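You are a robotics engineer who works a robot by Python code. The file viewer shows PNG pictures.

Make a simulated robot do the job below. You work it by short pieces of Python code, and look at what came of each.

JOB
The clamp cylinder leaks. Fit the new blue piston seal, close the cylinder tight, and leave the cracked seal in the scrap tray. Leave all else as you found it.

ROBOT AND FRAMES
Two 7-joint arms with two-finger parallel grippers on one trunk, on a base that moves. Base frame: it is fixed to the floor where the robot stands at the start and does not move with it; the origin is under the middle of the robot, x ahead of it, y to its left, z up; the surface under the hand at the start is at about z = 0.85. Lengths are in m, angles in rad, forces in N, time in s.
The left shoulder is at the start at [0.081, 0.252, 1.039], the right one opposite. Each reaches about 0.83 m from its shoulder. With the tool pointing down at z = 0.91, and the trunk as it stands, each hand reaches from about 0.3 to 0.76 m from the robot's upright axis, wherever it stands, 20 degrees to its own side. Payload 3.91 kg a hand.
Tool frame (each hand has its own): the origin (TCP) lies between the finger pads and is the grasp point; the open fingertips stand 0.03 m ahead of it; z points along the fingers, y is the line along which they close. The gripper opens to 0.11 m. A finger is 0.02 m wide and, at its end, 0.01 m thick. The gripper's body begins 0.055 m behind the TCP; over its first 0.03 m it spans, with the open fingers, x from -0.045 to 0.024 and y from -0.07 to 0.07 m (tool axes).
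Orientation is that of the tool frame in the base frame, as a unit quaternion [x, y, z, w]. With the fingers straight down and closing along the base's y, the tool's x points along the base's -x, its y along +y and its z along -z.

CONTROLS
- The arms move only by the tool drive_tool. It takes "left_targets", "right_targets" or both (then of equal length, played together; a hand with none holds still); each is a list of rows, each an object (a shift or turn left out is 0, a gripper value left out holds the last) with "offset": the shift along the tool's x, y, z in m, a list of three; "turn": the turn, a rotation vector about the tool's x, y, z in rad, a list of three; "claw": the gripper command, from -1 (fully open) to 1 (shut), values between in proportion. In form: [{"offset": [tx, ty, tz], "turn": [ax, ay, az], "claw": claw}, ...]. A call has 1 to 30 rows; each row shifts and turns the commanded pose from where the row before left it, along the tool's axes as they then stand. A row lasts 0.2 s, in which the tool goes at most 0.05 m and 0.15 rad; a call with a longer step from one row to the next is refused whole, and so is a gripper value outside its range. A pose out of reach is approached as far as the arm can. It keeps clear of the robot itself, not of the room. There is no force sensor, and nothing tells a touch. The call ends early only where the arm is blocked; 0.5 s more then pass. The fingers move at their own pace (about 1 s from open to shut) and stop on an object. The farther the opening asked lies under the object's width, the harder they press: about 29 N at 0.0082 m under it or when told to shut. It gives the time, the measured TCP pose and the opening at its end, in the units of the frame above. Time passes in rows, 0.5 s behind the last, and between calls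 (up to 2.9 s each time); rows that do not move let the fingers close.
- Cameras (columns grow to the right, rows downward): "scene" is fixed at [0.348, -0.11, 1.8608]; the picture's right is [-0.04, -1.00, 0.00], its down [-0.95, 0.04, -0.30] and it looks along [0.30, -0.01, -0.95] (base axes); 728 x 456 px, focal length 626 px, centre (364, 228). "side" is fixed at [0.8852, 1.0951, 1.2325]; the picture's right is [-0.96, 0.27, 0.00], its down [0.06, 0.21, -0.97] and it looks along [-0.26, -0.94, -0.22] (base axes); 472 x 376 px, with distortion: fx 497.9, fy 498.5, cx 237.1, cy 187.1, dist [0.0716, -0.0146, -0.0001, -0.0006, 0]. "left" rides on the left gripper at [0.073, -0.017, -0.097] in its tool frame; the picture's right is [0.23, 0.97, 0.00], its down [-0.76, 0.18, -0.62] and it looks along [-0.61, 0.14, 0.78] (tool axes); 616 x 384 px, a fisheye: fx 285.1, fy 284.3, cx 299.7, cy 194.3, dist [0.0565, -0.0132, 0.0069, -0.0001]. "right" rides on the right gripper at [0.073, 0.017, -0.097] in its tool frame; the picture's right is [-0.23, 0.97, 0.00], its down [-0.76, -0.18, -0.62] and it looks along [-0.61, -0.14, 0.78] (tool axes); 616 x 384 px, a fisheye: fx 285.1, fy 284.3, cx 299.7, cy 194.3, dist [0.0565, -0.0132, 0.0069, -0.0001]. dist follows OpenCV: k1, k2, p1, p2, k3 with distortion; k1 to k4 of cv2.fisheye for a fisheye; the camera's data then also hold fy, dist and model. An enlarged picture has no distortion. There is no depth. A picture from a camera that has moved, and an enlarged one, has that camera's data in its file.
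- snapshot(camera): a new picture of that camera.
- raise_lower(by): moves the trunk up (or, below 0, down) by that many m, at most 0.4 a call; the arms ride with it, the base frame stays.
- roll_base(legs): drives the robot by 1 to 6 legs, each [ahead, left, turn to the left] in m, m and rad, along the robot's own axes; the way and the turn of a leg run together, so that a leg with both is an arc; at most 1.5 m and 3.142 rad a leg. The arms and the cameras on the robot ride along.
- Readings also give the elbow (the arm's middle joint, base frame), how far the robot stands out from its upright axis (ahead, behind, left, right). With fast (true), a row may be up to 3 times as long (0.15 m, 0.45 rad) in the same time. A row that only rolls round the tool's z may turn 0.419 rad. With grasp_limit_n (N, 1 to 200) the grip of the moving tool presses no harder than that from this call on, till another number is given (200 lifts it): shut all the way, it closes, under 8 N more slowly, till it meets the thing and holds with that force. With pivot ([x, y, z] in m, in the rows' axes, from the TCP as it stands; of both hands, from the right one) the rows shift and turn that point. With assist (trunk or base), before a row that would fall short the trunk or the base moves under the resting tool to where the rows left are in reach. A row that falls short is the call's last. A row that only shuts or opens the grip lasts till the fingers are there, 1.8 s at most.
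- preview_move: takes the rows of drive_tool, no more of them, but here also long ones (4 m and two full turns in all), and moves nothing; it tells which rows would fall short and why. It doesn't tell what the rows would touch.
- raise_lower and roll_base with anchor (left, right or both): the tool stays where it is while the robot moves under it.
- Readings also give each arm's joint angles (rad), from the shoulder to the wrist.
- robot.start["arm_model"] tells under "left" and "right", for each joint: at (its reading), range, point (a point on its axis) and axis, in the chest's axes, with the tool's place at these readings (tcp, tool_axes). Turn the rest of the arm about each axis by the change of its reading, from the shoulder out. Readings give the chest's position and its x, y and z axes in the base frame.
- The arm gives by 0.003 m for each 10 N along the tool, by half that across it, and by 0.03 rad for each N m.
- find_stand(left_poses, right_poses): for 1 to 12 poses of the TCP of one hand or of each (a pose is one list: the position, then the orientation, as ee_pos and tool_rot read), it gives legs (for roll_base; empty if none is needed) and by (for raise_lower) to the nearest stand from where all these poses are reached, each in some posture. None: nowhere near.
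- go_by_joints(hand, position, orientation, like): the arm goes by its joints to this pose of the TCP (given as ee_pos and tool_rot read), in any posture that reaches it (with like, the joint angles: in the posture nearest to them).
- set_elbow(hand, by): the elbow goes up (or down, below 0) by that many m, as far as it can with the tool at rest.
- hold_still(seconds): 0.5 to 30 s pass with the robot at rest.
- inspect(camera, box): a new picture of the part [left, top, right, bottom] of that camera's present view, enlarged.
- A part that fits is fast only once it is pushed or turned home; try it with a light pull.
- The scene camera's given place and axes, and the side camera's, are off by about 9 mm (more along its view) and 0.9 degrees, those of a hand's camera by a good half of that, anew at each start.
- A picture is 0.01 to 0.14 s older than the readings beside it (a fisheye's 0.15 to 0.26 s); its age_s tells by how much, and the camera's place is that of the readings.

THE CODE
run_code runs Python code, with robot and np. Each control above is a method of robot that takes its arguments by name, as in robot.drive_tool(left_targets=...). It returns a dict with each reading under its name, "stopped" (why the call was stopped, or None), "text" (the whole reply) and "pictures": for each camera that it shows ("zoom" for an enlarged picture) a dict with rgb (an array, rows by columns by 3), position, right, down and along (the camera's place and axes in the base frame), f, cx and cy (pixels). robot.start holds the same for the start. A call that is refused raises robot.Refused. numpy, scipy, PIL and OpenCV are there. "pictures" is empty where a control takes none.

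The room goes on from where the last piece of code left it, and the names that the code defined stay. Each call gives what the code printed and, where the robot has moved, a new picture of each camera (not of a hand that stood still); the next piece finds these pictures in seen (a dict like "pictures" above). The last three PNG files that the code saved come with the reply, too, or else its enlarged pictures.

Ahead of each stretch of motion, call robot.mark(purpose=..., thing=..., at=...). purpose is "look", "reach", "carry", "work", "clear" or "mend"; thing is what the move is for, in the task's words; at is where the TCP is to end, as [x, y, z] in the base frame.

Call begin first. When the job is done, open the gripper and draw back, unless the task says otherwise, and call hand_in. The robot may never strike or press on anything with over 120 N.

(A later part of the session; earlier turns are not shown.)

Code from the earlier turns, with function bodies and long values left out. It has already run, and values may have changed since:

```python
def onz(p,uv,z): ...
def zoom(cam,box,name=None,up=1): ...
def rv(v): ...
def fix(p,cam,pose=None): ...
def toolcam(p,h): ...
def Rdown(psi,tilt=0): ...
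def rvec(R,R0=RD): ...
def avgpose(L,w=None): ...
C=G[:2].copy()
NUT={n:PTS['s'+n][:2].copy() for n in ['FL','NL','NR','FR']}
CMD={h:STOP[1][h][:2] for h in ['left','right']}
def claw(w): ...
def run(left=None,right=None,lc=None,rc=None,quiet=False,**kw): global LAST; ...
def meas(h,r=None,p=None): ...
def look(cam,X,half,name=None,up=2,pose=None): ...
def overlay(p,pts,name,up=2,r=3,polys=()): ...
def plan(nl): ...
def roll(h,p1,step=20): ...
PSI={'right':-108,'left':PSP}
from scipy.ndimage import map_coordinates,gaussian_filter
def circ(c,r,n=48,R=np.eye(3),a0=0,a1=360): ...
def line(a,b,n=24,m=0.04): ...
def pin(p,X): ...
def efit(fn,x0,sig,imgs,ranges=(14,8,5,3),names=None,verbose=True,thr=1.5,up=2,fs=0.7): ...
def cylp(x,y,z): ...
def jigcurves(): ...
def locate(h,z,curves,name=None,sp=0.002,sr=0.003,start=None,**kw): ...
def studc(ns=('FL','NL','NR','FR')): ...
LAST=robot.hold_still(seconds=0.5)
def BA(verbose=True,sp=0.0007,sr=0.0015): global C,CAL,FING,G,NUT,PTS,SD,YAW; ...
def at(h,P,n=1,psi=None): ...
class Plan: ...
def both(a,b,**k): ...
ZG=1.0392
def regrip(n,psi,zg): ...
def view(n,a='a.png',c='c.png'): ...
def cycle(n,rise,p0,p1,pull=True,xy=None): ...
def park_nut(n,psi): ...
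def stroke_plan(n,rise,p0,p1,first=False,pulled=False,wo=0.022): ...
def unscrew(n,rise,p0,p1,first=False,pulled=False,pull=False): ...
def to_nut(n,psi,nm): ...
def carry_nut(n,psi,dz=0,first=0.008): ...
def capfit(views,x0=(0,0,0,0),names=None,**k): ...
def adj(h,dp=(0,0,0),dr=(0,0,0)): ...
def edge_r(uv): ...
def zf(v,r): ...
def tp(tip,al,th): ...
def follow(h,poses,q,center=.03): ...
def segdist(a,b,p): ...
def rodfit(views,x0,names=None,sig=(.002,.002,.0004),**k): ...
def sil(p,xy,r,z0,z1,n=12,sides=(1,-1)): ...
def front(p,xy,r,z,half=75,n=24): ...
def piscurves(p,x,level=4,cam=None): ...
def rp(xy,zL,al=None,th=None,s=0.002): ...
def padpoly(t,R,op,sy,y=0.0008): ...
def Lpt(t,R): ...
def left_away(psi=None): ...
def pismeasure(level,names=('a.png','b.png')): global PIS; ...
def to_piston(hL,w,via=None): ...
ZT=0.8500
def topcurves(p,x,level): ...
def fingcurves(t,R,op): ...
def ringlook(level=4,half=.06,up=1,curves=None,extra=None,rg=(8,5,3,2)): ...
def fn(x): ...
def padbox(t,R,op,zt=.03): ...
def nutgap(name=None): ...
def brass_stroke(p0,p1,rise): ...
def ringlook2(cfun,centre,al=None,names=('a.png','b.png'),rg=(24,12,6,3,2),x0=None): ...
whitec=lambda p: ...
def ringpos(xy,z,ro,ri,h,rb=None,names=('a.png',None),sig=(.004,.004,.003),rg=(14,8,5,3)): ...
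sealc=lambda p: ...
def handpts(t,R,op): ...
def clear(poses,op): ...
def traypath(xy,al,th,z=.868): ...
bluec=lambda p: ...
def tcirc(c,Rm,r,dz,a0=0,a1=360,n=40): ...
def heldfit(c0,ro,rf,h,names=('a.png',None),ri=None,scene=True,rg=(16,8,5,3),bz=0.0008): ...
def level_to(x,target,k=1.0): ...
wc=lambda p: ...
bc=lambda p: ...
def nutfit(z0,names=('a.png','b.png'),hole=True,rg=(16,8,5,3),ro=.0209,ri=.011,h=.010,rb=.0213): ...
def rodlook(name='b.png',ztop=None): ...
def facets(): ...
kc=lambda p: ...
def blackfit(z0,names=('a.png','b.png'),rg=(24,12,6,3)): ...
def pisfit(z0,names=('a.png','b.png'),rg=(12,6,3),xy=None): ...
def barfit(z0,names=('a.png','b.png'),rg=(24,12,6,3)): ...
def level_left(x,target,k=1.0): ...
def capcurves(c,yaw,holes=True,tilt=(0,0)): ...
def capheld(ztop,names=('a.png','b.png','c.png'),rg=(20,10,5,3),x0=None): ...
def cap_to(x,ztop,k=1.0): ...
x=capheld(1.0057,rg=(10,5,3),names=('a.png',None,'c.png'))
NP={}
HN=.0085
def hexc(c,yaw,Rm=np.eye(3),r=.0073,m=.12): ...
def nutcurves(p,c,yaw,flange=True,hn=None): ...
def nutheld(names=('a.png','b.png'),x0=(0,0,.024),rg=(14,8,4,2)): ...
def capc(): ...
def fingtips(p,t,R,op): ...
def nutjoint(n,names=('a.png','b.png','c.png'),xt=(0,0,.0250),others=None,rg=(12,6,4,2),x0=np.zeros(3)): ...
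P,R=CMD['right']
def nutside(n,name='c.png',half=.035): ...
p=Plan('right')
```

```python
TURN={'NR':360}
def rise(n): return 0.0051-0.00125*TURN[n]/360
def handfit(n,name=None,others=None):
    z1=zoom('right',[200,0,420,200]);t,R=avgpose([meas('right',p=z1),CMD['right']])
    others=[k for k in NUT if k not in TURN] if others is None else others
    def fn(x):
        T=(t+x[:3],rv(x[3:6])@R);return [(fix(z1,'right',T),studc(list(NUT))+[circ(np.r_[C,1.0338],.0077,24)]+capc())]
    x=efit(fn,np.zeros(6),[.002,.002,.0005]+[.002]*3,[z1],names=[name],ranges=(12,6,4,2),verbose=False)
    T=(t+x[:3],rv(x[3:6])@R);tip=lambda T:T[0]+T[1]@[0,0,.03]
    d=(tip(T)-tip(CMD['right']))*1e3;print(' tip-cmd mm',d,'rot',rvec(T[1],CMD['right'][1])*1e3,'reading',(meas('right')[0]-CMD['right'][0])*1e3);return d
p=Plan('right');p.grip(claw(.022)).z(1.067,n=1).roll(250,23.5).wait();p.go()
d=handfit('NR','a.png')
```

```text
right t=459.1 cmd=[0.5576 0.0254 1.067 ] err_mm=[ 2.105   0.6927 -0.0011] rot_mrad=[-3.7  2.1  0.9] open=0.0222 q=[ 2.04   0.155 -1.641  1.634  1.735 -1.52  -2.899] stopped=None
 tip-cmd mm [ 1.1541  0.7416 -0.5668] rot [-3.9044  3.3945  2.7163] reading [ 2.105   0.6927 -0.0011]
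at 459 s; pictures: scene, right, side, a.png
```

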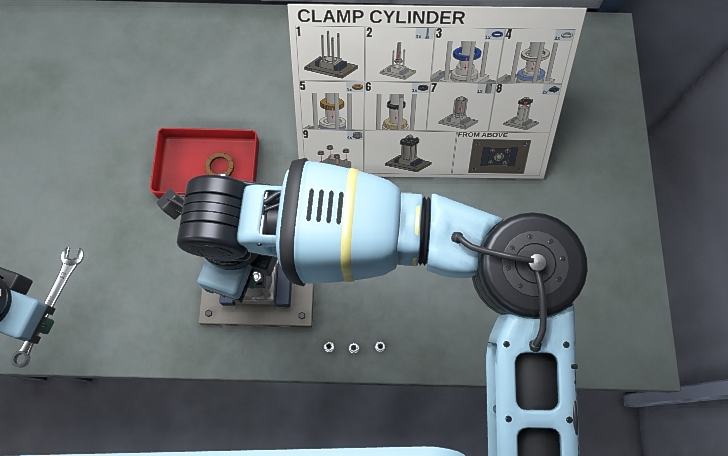

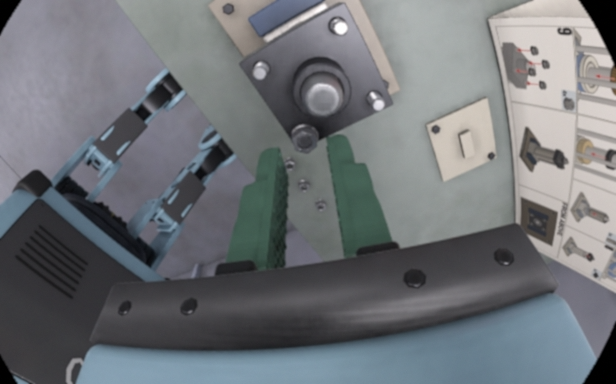

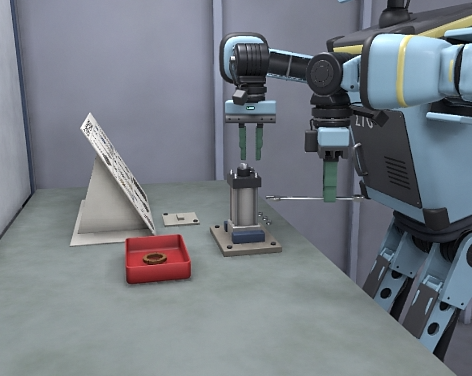

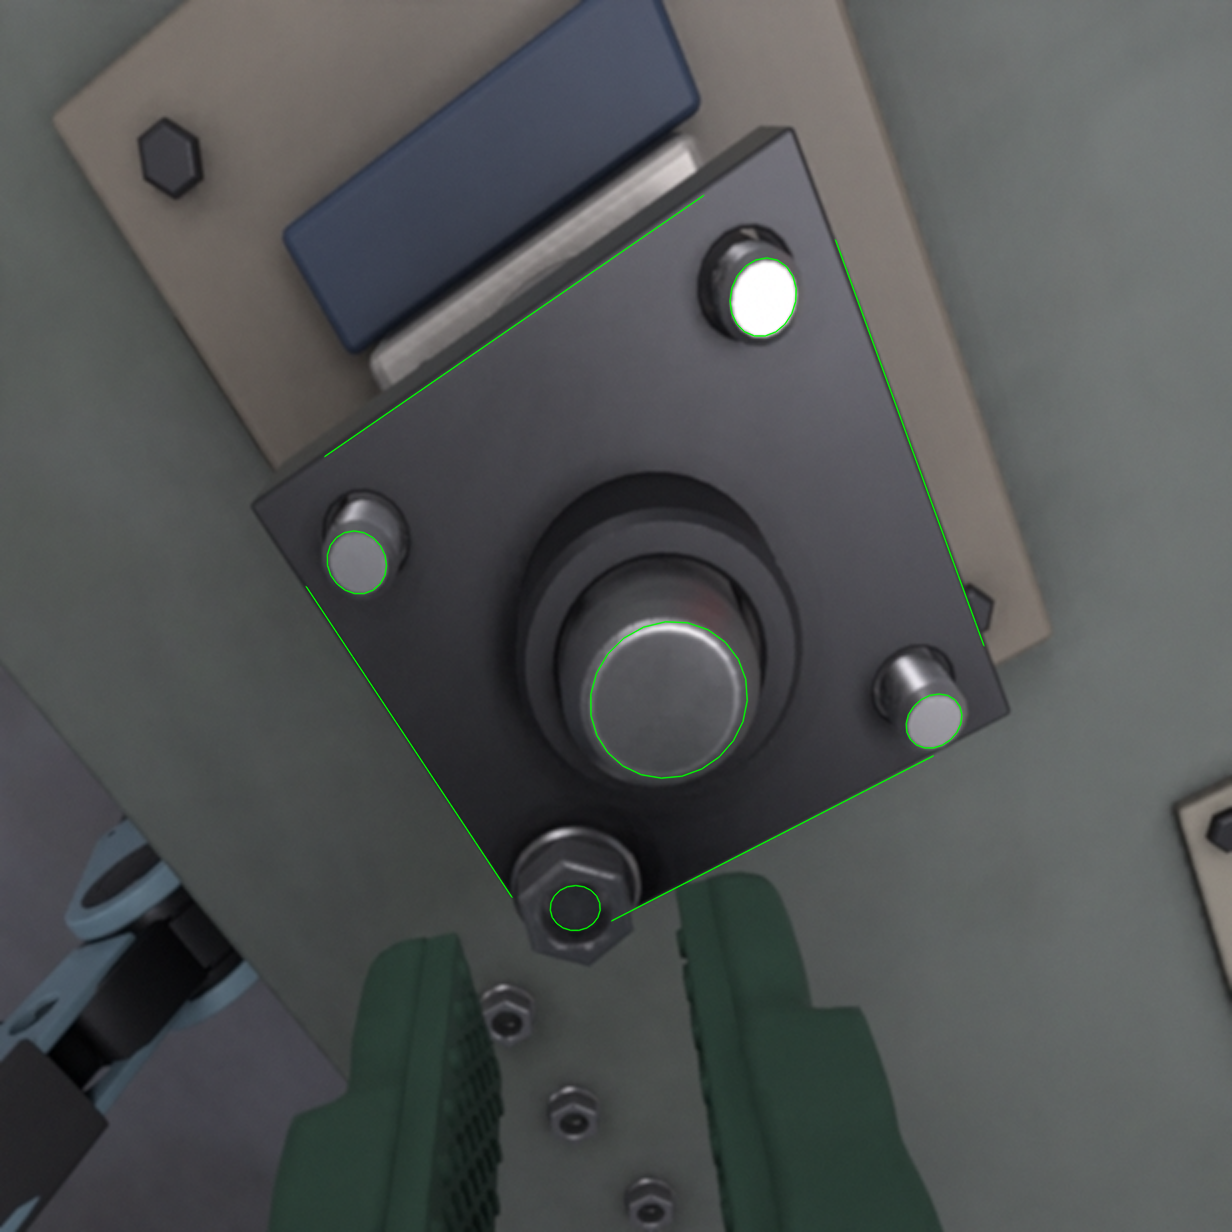

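```python
def down_stroke(n,p0,p1,ret=True,step=23.1):
    p=Plan('right');xy=NUT[n]
    if ret: p.grip(claw(.0157)).wait().z(1.067,n=1).roll(p0,23.5,c=claw(.021))
    z=ZG+rise(n)-.0002
    p.to([*xy,z+.008],n=1).to([*xy,z],n=2).grip(1);p.go(quiet=True)
    e0=(meas('right')[0]-CMD['right'][0]);o0=LAST['right_opening']
    assert .0110<o0<.0135,o0
    p=Plan('right');p.roll(p1,step);p.go(quiet=True);TURN[n]+=p0-p1
    t,R=meas('right');print(n,TURN[n],'grip err',e0*1e3,o0,'end err',(t-CMD['right'][0])*1e3,'yaw err %.1f'%(rvec(R,CMD['right'][1])[2]*1e3),LAST['right_opening'],'q7',LAST['right_joint angles'][6],LAST['time_s'])
adj('right',np.r_[d[:2],0])
down_stroke('NR',250,-50,ret=False)
down_stroke('NR',250,-50)
down_stroke('NR',250,-50)
nutside('NR');zoom('right',[255,110,355,210],'b.png',2);None
```

```text
NR 660 grip err [ 0.2032 -0.9594 -0.8628] 0.0122 end err [ 0.0651  1.5563 -1.99  ] yaw err -9.7 0.0122 q7 2.248 463.6
NR 960 grip err [ 0.8542  0.1526 -1.0752] 0.0122 end err [-0.3349  0.8654 -1.3961] yaw err -3.2 0.0122 q7 2.295 471.3
NR 1260 grip err [ 0.5896 -0.641  -0.8955] 0.0122 end err [ 0.0508  0.9217 -1.6228] yaw err -5.5 0.0122 q7 2.334 479.1
at 479 s; pictures: scene, right, side, c.png, b.png
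```

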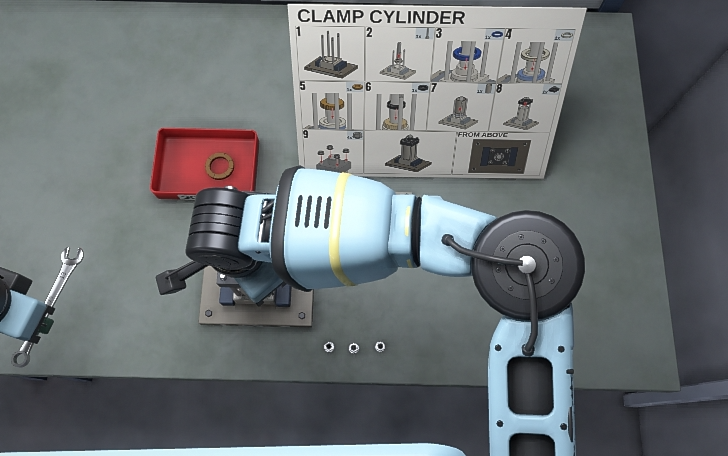

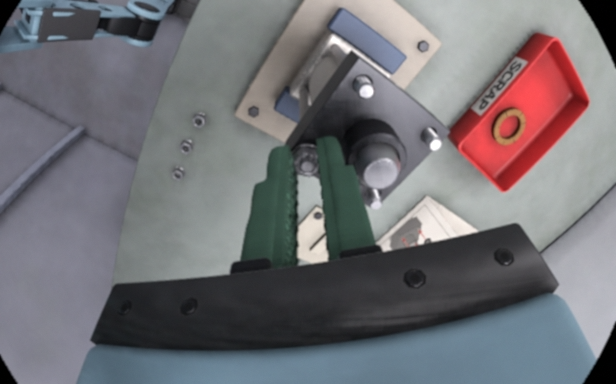

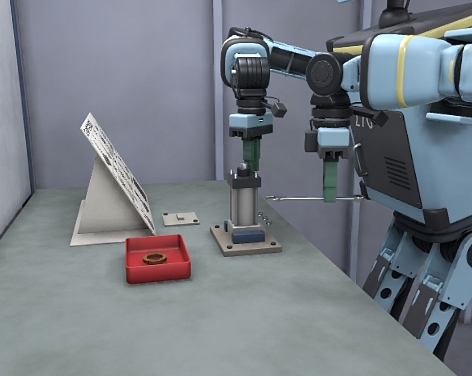

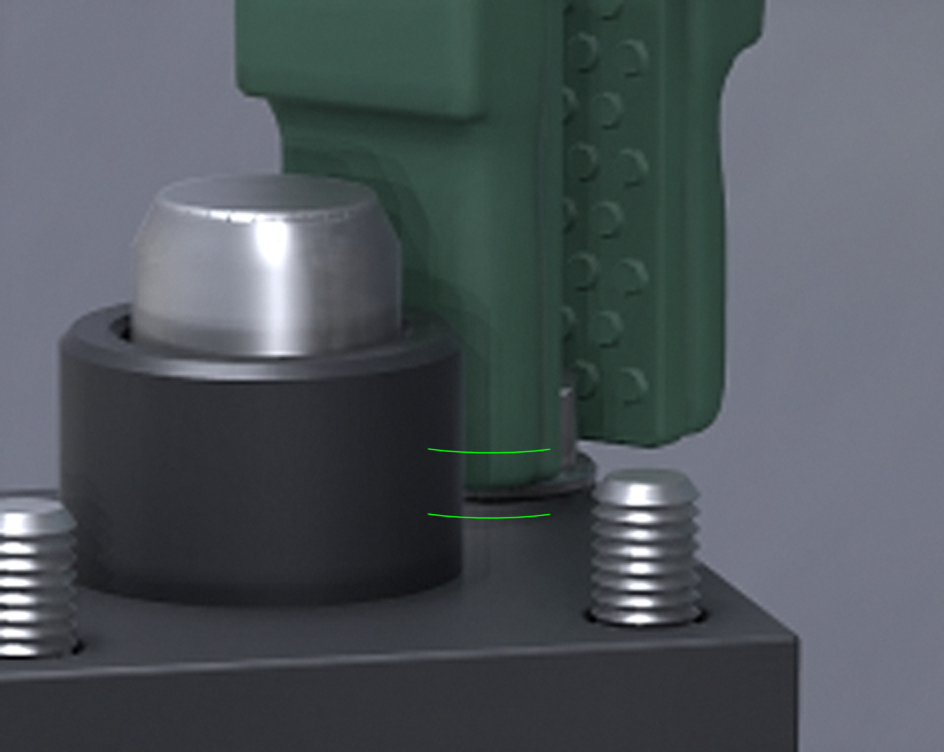

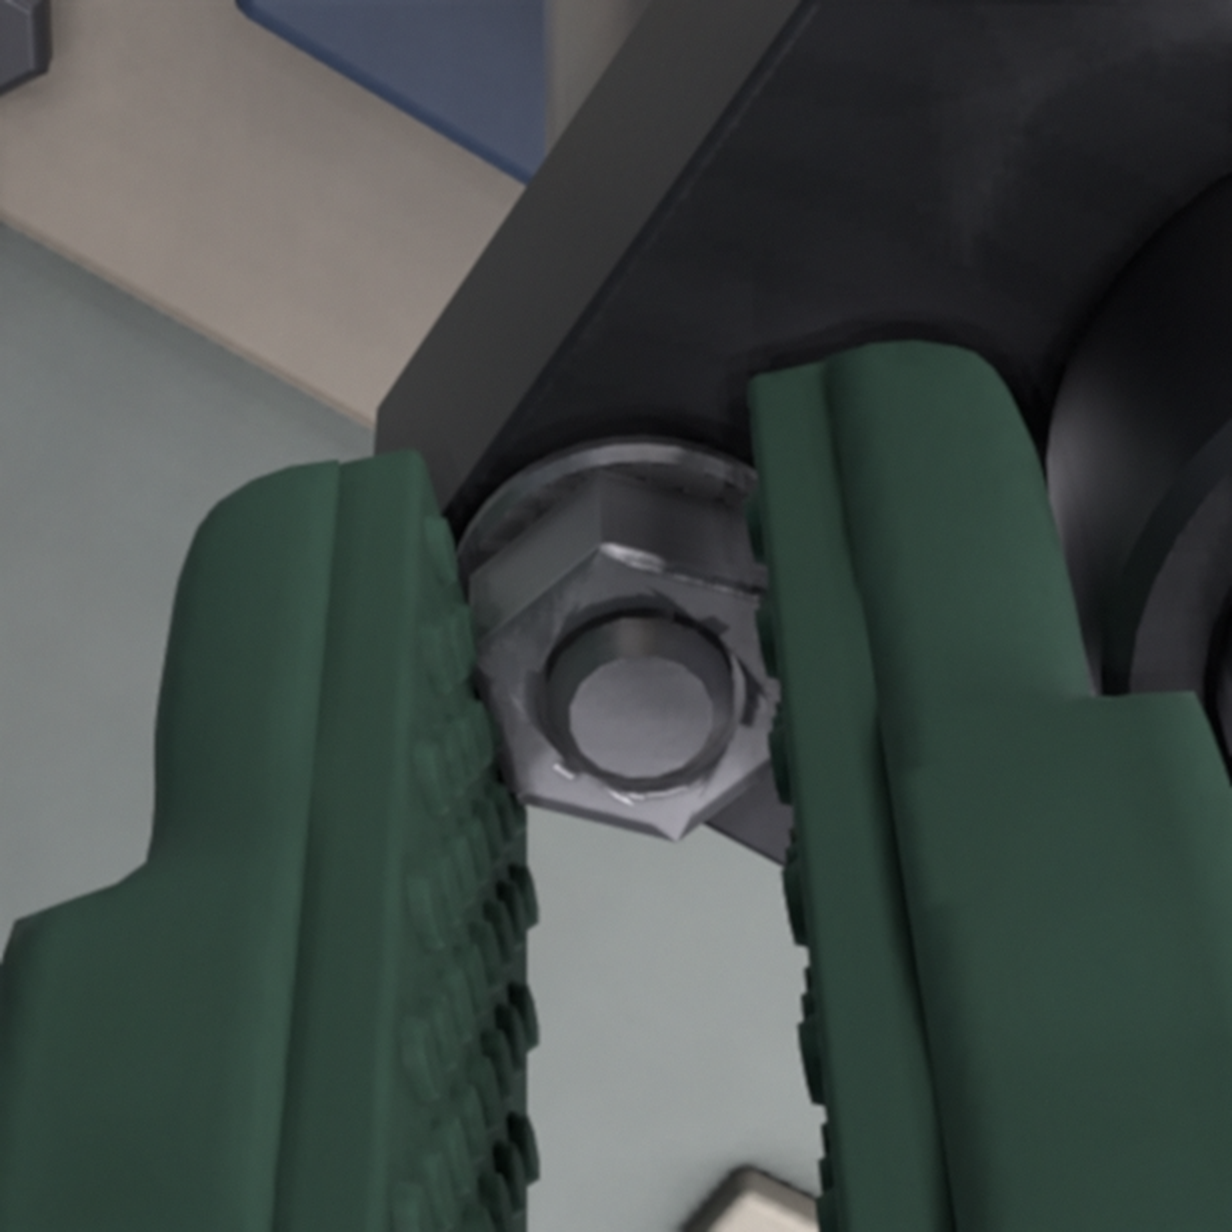

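```python
import inspect as _i
robot.mark(purpose='work',thing='cap nut',at=[*NUT['NR'],1.04])
down_stroke('NR',250,65)
nutside('NR',half=.025)
```

```text
NR 1445 grip err [ 0.145   1.0573 -0.4177] 0.0122 end err [ 1.0762  0.9679 -0.8507] yaw err -0.2 0.0122 q7 0.354 486.0
at 486 s; pictures: scene, right, side, c.png
```

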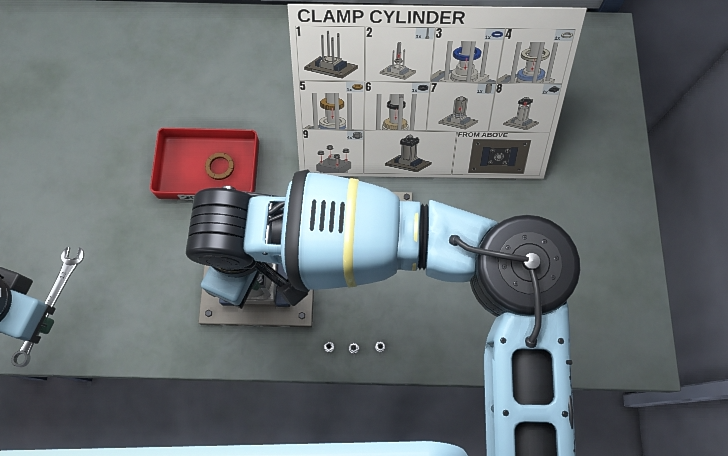

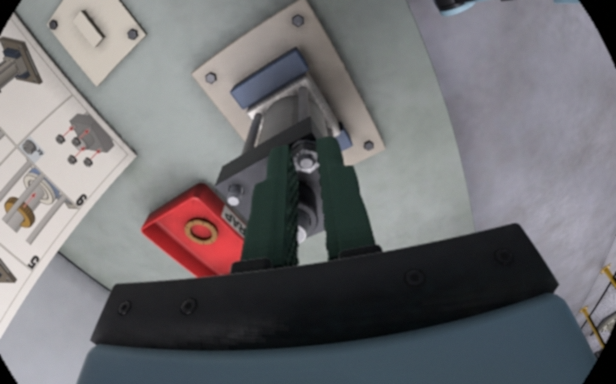

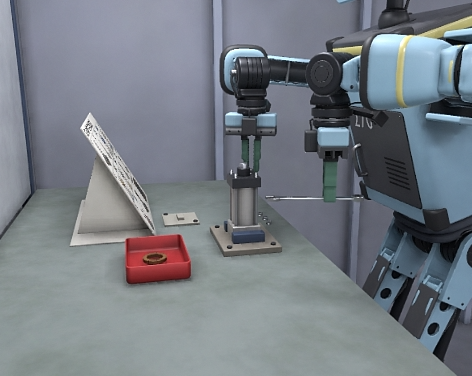

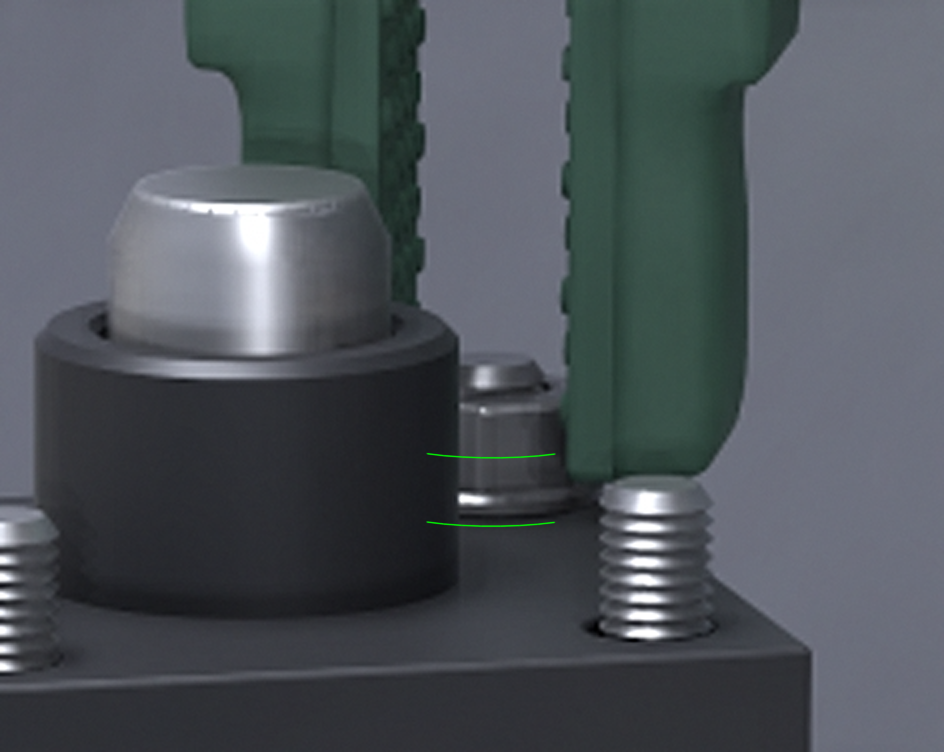

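```python
def more(n,p1,step=15):
    p0=PSI['right'];p=Plan('right');p.roll(p1,step);p.go(quiet=True);TURN[n]+=p0-p1
    t,R=meas('right');e=rvec(R,CMD['right'][1])[2]*1e3
    print(n,TURN[n],'psi',p1,'err',(t-CMD['right'][0])*1e3,'yaw err %.1f'%e,LAST['right_opening'],'q7',LAST['right_joint angles'][6]);return e,LAST['right_opening']
for p1 in (40,15):
    e,o=more('NR',p1)
    if e>6 or o>.0126: break
nutside('NR',half=.025)
z=zoom('right',[255,110,355,210],'b.png')
```

```text
NR 1470 psi 40 err [-0.2303 -0.216  -1.3353] yaw err 2.3 0.0132 q7 0.787
at 487 s; pictures: scene, right, side, c.png, b.png
```

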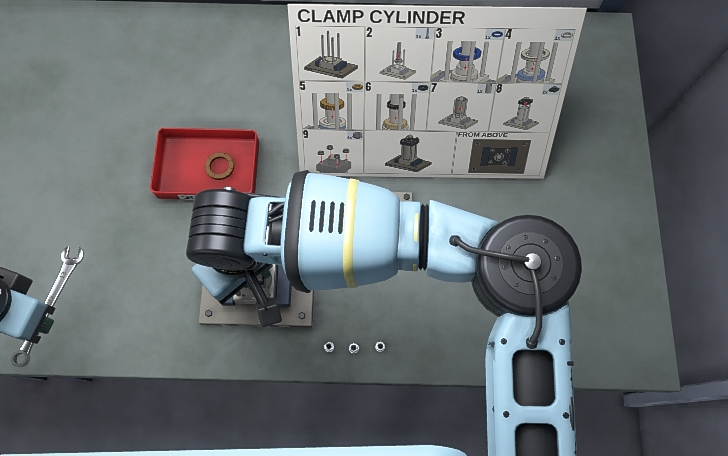

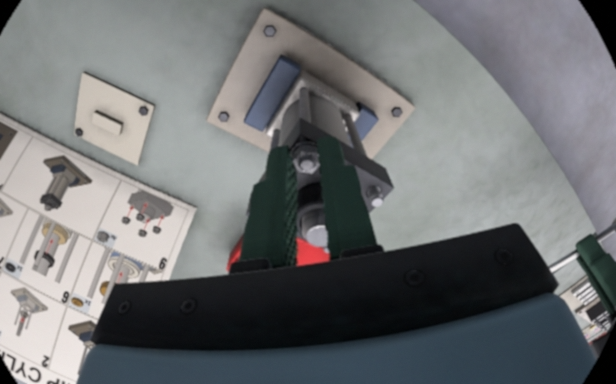

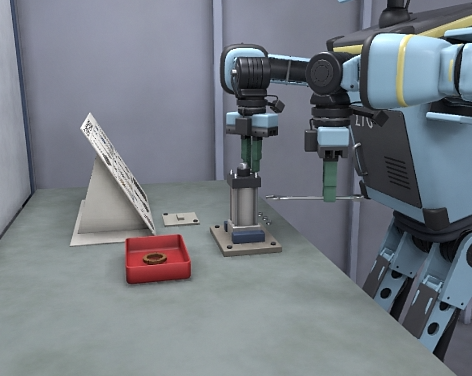

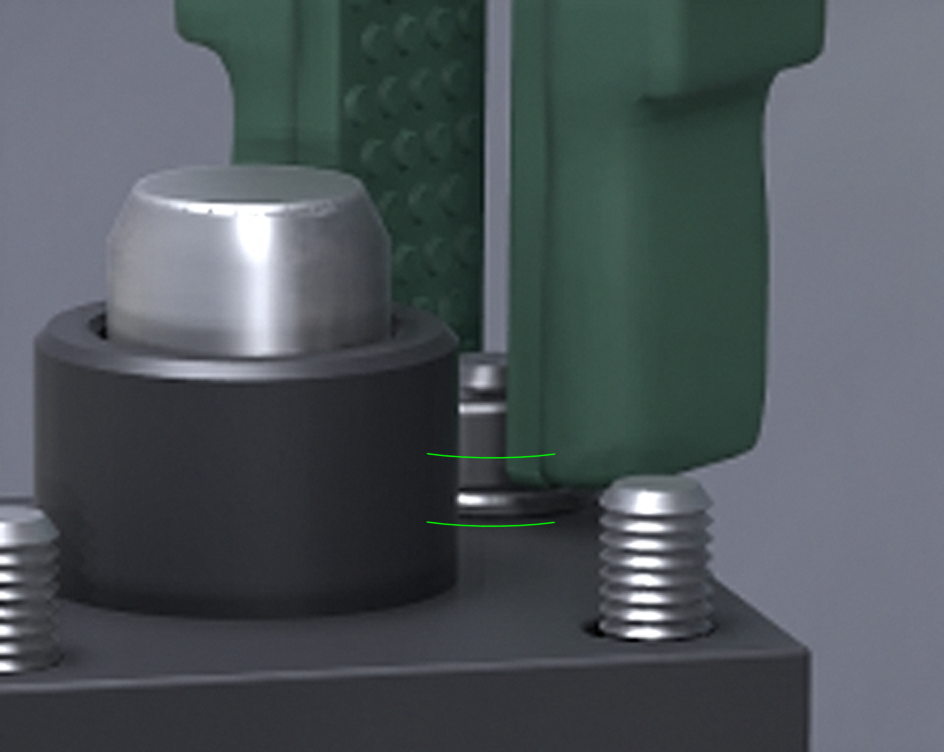

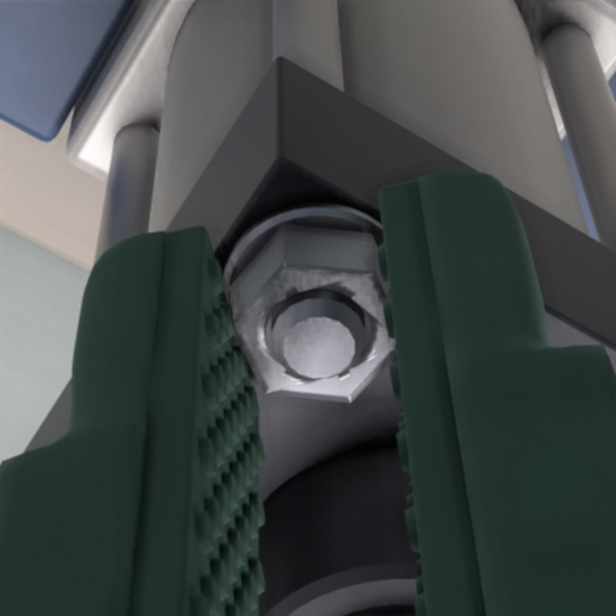

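```python
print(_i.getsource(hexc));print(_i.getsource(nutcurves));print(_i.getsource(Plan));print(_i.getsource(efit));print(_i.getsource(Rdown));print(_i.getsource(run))
z=zoom('right',[255,110,355,210]);p=toolcam(z,'right')
def fn(x):
    c=x[:3];hx=hexc(c,x[3],r=.0074);return [(p,[hx[0],hx[2],hx[3],hx[5],circ(c,.0042,24),circ(c+[0,0,HN-.0005],.0079,14,a0=-45,a1=45)])]
x=efit(fn,np.r_[0,0,.025,-.2],(.002,.0005,.0012,.2),[z],names=['a.png'],ranges=(20,14,8,4,2));print(x[:3]*1e3,np.degrees(x[3]))
print(NP)
```

```text
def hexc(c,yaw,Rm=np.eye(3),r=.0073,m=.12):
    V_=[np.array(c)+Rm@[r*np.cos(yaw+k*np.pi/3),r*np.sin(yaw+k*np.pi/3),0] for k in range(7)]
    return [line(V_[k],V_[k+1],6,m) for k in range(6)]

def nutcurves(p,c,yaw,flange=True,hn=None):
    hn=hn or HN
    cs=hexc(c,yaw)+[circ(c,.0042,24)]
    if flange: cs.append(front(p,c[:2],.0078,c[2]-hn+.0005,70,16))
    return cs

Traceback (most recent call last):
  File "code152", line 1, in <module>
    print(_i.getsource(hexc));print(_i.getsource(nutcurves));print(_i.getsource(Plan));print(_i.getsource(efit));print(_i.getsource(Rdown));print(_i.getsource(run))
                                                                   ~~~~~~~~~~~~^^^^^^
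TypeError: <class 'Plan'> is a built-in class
at 487 s; pictures: none, as the robot has not moved
```

```python
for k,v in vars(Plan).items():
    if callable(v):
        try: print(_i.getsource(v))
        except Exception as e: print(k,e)
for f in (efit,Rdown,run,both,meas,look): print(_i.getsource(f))
z=zoom('right',[255,110,355,210]);p=toolcam(z,'right')
def fn(x):
    c=x[:3];hx=hexc(c,x[3],r=.0074);return [(p,[hx[0],hx[2],hx[3],hx[5],circ(c,.0042,24),circ(c+[0,0,HN-.0005],.0079,14,a0=-45,a1=45)])]
x=efit(fn,np.r_[0,0,.025,-.2],(.002,.0005,.0012,.2),[z],names=['a.png'],ranges=(20,14,8,4,2));print(x[:3]*1e3,np.degrees(x[3]))
print(NP)
```

```text
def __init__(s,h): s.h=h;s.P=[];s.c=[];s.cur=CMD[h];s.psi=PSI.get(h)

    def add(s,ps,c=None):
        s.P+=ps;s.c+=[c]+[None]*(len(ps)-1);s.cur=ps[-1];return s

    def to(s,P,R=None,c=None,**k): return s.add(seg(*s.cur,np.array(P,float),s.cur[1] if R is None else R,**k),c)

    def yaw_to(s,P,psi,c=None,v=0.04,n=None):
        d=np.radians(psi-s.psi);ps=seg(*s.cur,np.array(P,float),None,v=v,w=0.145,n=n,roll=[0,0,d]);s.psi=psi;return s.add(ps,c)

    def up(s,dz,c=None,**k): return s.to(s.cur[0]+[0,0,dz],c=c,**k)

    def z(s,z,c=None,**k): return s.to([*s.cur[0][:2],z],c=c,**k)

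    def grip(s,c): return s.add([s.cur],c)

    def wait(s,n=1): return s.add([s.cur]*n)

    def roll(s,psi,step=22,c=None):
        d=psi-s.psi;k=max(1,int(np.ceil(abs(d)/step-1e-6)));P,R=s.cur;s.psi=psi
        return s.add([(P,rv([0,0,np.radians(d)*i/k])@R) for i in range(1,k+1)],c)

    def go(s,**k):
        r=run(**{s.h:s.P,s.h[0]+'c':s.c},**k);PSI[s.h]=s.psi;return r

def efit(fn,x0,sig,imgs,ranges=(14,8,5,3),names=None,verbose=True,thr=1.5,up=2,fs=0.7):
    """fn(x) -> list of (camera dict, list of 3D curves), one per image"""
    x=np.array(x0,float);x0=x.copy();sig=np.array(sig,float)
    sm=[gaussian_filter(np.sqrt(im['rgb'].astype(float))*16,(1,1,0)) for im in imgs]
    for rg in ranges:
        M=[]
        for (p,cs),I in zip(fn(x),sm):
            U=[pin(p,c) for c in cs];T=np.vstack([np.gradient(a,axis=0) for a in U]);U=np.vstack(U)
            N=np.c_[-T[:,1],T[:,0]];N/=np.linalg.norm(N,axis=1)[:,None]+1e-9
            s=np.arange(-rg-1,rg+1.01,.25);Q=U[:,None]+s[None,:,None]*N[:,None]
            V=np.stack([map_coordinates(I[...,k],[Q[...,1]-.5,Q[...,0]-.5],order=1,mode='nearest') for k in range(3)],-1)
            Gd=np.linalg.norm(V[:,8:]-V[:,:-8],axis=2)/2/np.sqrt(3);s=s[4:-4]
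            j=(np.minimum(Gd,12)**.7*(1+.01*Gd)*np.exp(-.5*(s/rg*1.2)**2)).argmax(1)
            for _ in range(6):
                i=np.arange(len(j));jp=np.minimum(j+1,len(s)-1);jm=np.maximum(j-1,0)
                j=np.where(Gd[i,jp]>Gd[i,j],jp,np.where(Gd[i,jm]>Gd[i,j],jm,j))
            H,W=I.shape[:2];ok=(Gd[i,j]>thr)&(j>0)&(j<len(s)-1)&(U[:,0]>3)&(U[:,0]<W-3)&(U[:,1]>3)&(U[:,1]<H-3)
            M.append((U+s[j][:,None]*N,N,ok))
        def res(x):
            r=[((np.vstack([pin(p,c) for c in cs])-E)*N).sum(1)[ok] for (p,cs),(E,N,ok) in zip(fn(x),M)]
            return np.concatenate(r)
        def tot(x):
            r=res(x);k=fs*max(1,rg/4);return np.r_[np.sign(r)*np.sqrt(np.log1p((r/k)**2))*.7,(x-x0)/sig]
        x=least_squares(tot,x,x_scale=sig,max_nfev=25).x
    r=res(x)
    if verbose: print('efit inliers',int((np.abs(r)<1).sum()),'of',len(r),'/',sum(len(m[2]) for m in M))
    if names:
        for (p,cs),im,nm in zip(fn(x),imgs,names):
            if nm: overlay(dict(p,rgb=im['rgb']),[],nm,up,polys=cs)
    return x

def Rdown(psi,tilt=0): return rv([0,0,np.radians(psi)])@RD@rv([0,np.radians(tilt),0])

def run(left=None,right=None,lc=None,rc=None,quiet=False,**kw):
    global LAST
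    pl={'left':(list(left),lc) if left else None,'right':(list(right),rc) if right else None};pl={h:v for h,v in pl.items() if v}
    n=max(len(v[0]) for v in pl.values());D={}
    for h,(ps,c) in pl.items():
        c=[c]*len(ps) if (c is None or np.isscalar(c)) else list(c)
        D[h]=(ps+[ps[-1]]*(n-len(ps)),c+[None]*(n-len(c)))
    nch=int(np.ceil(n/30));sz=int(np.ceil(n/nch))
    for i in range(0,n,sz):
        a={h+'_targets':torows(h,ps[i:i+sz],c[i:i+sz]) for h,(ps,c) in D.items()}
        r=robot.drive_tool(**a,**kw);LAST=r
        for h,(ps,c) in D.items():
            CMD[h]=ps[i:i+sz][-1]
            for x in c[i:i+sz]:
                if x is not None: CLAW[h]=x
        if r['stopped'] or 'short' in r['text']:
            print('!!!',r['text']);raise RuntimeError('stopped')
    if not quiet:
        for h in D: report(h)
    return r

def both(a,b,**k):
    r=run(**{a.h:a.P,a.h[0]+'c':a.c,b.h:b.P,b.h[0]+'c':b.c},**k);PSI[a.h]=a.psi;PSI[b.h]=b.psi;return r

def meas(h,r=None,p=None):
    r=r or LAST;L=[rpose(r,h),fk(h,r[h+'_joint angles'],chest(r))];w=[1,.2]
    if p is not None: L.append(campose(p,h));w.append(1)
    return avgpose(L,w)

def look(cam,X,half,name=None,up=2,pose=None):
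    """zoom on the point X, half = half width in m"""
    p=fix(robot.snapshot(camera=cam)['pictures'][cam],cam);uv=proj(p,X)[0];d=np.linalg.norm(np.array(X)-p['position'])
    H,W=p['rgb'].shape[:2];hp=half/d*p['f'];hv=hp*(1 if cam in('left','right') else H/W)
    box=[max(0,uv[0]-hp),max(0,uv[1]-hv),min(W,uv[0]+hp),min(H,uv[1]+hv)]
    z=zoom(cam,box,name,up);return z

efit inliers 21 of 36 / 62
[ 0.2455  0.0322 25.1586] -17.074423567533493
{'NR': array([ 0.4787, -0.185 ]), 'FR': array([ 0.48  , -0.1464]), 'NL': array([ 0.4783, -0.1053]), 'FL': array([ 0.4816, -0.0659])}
at 487 s; pictures: a.png
```

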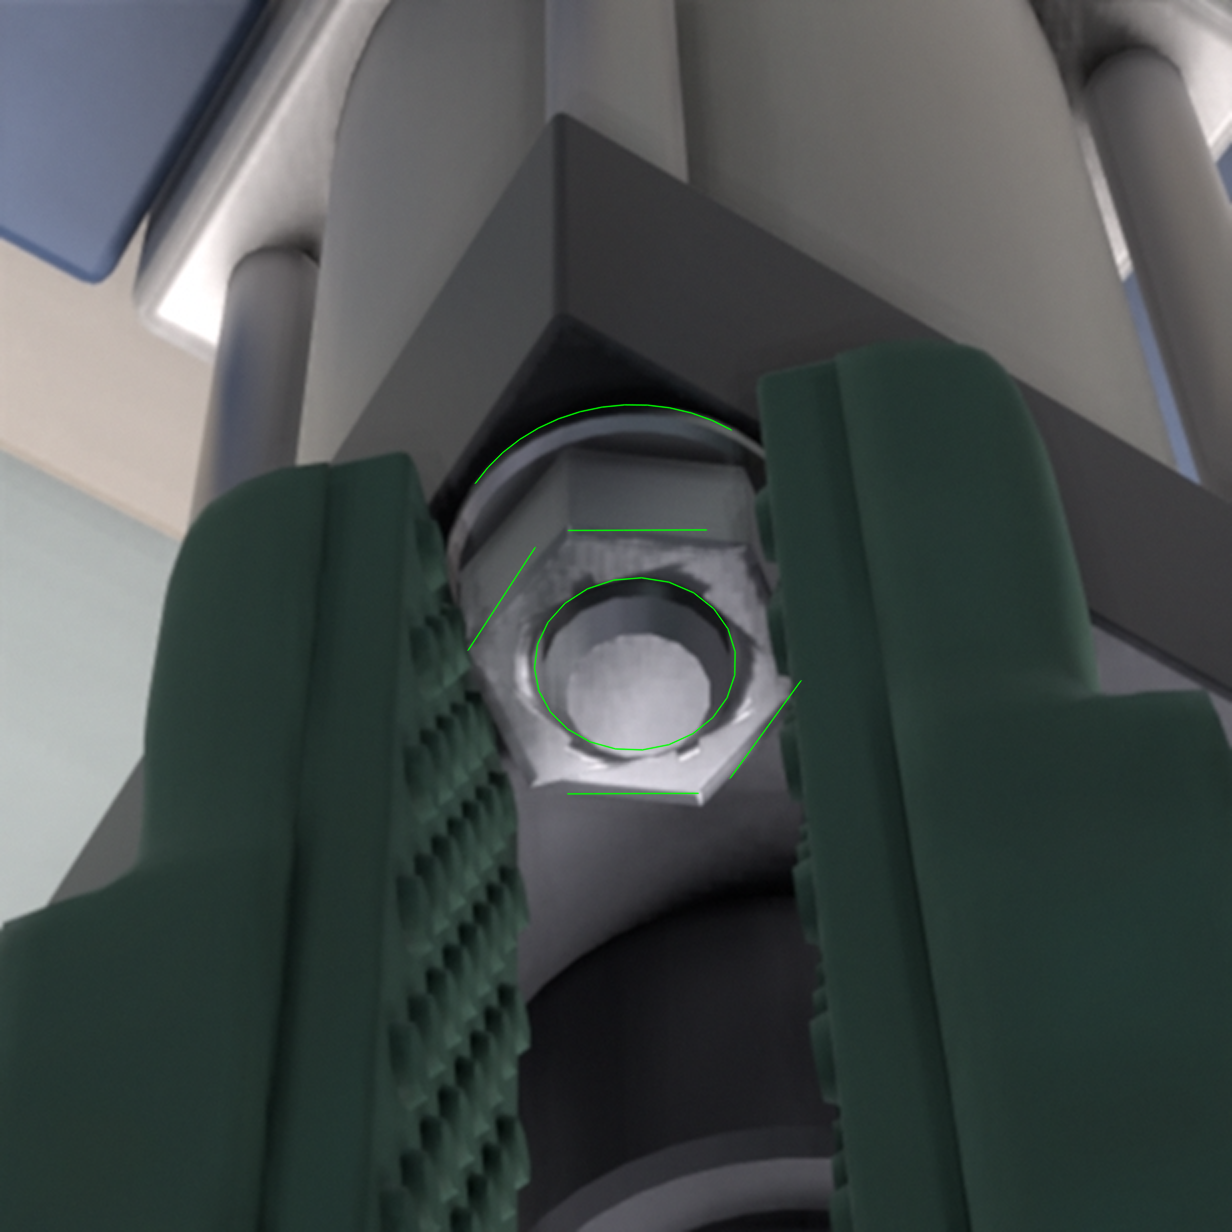

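```python
P_=np.array([(568,535),(745,548),(702,803),(535,785),(468,655)])/2
Q=np.array([onz(p,a,.02516) for a in P_]).reshape(-1,3);print(Q*1e3)
d=Q[2]-Q[0];d2=Q[1]-Q[3];print(np.degrees(np.arctan2(d[1],d[0]))%60,np.degrees(np.arctan2(d2[1],d2[0]))%60)
n='FL';xy=NP[n]+[.0005,.0005]
robot.mark(purpose='clear',thing='cap nut',at=[*NUT['NR'],1.07])
p=Plan('right');p.grip(claw(.018)).wait().z(1.072,n=1);p.go(quiet=True)
robot.mark(purpose='reach',thing='cap nut',at=[*xy,.8826])
p=Plan('right');p.yaw_to([.50,-.05,1.06],110,c=claw(.024)).yaw_to([*xy,.92],180).to([*xy,.897],n=2).wait();p.go()
def nutbench(n,name='a.png'):
    z=zoom('right',[255,110,355,210]);T=avgpose([meas('right',p=z),CMD['right']]);p=fix(z,'right',T)
    x=efit(lambda x:[(p,nutcurves(p,np.r_[x[:2],ZT+HN],x[2]))],np.r_[NP[n],0],(.003,.003,.1),[z],names=[name],ranges=(24,14,8,4,2))
    print('nut',x[:2],np.degrees(x[2]),'nut - hand mm',(x[:2]-(T[0]+T[1]@[0,0,.03])[:2])*1e3,'hand z',T[0][2]);return x,T
x,T=nutbench(n)
```

```text
[[ 6.9172 -1.3261 25.16  ]
 [ 4.6877  5.5556 25.16  ]
 [-7.1551  1.3847 25.16  ]
 [-4.612  -5.3897 25.16  ]
 [ 2.3347 -6.6316 25.16  ]]
49.096375644603654 49.64720863717901
right t=492.5 cmd=[ 0.4821 -0.0654  0.897 ] err_mm=[0.2852 1.0002 0.0661] rot_mrad=[ 0.2  5.7 -2.3] open=0.0242 q=[ 1.737  0.424 -1.833  2.042  1.312 -1.347 -1.478] stopped=None
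efit inliers 18 of 30 / 76
nut [ 0.4827 -0.0667] -1.4735658836240082 nut - hand mm [ 0.5459 -1.8885] hand z 0.8970502474834483
at 492 s; pictures: scene, right, side, a.png
```

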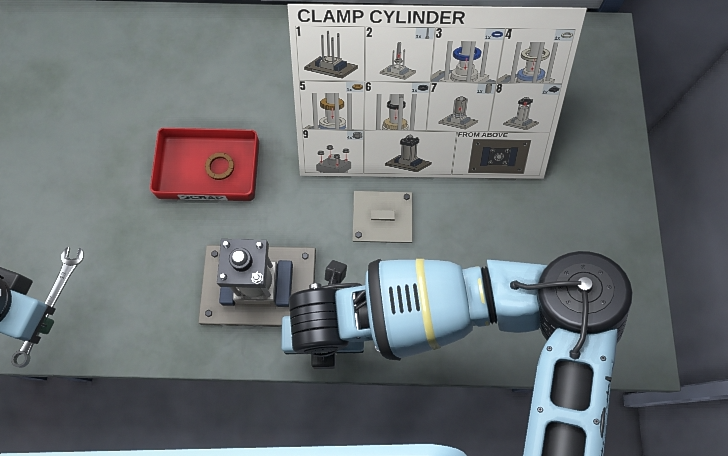

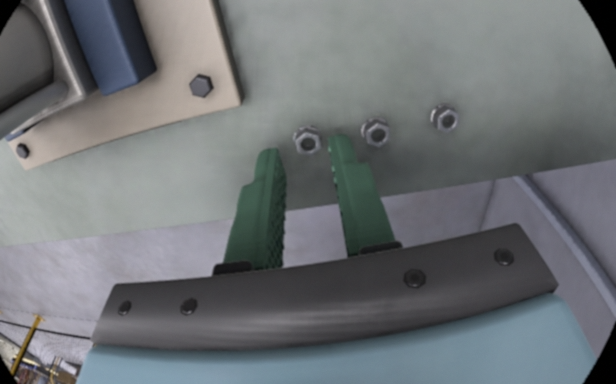

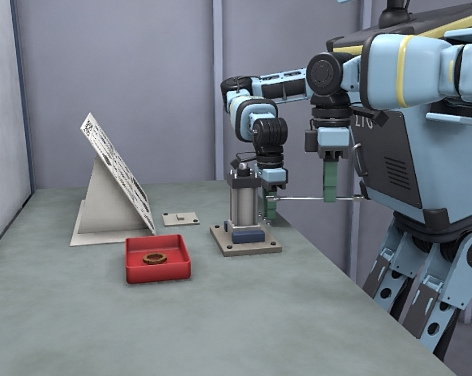

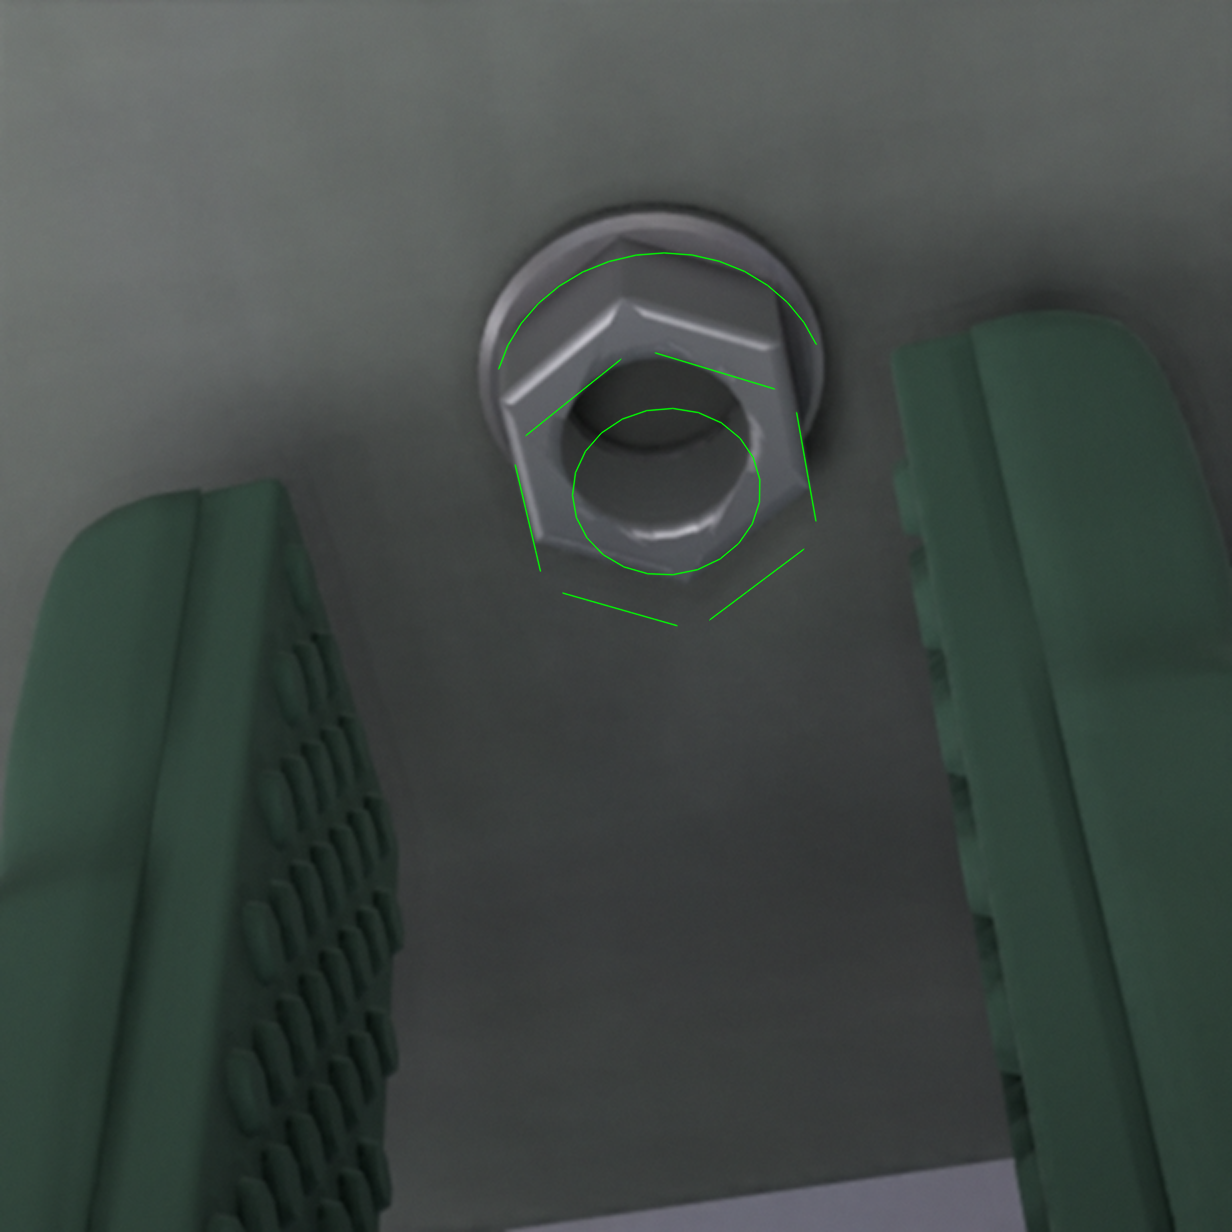

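```python
VERT={'NR':50.6}
def escore(p,cs,I):
    U=[pin(p,c) for c in cs];T=np.vstack([np.gradient(a,axis=0) for a in U]);U=np.vstack(U)
    N=np.c_[-T[:,1],T[:,0]];N/=np.linalg.norm(N,axis=1)[:,None]+1e-9
    f=lambda Q:map_coordinates(I,[Q[:,1]-.5,Q[:,0]-.5],order=1,mode='nearest')
    return np.minimum(np.abs(f(U+1.5*N)-f(U-1.5*N)),10).mean()
def nutbench(n,name='a.png',yaw0=0):
    z=zoom('right',[255,110,355,210]);T=avgpose([meas('right',p=z),CMD['right']]);p=fix(z,'right',T)
    I=gaussian_filter(np.sqrt(z['rgb'].astype(float).mean(2))*16,1.2)
    G=[(escore(p,nutcurves(p,np.r_[NP[n]+[a,b],ZT+HN],yaw0),I),a,b) for a in np.arange(-.005,.0061,.0003) for b in np.arange(-.004,.0041,.0003)]
    s,a,b=max(G)
    x=efit(lambda x:[(p,nutcurves(p,np.r_[x[:2],ZT+HN],x[2]))],np.r_[NP[n]+[a,b],yaw0],(.002,.002,.1),[z],names=[name],ranges=(6,4,2))
    print('nut',x[:2],np.degrees(x[2]),'nut - hand mm',(x[:2]-(T[0]+T[1]@[0,0,.03])[:2])*1e3,'hand z',T[0][2],'T-cmd',(T[0]-CMD['right'][0])*1e3);return x,T
x,T=nutbench('FL')
zs=fix(look('side',np.r_[NP['FL'],.865],.04),'side')
t,R=T;op=LAST['right_opening']
overlay(zs,[],'c.png',2,polys=nutcurves(zs,np.r_[x[:2],ZT+HN],x[2])+[np.array([t+R@[a,s*op/2,b] for a,b in((-.01,.02),(-.01,.03),(.01,.03),(.01,.02))]) for s in (1,-1)])
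```

```text
efit inliers 42 of 61 / 76
nut [ 0.4852 -0.0668] -1.0807268358261015 nut - hand mm [ 3.1034 -1.9487] hand z 0.8970502474834483 T-cmd [0.0677 0.5795 0.0502]
at 492 s; pictures: a.png, c.png
```

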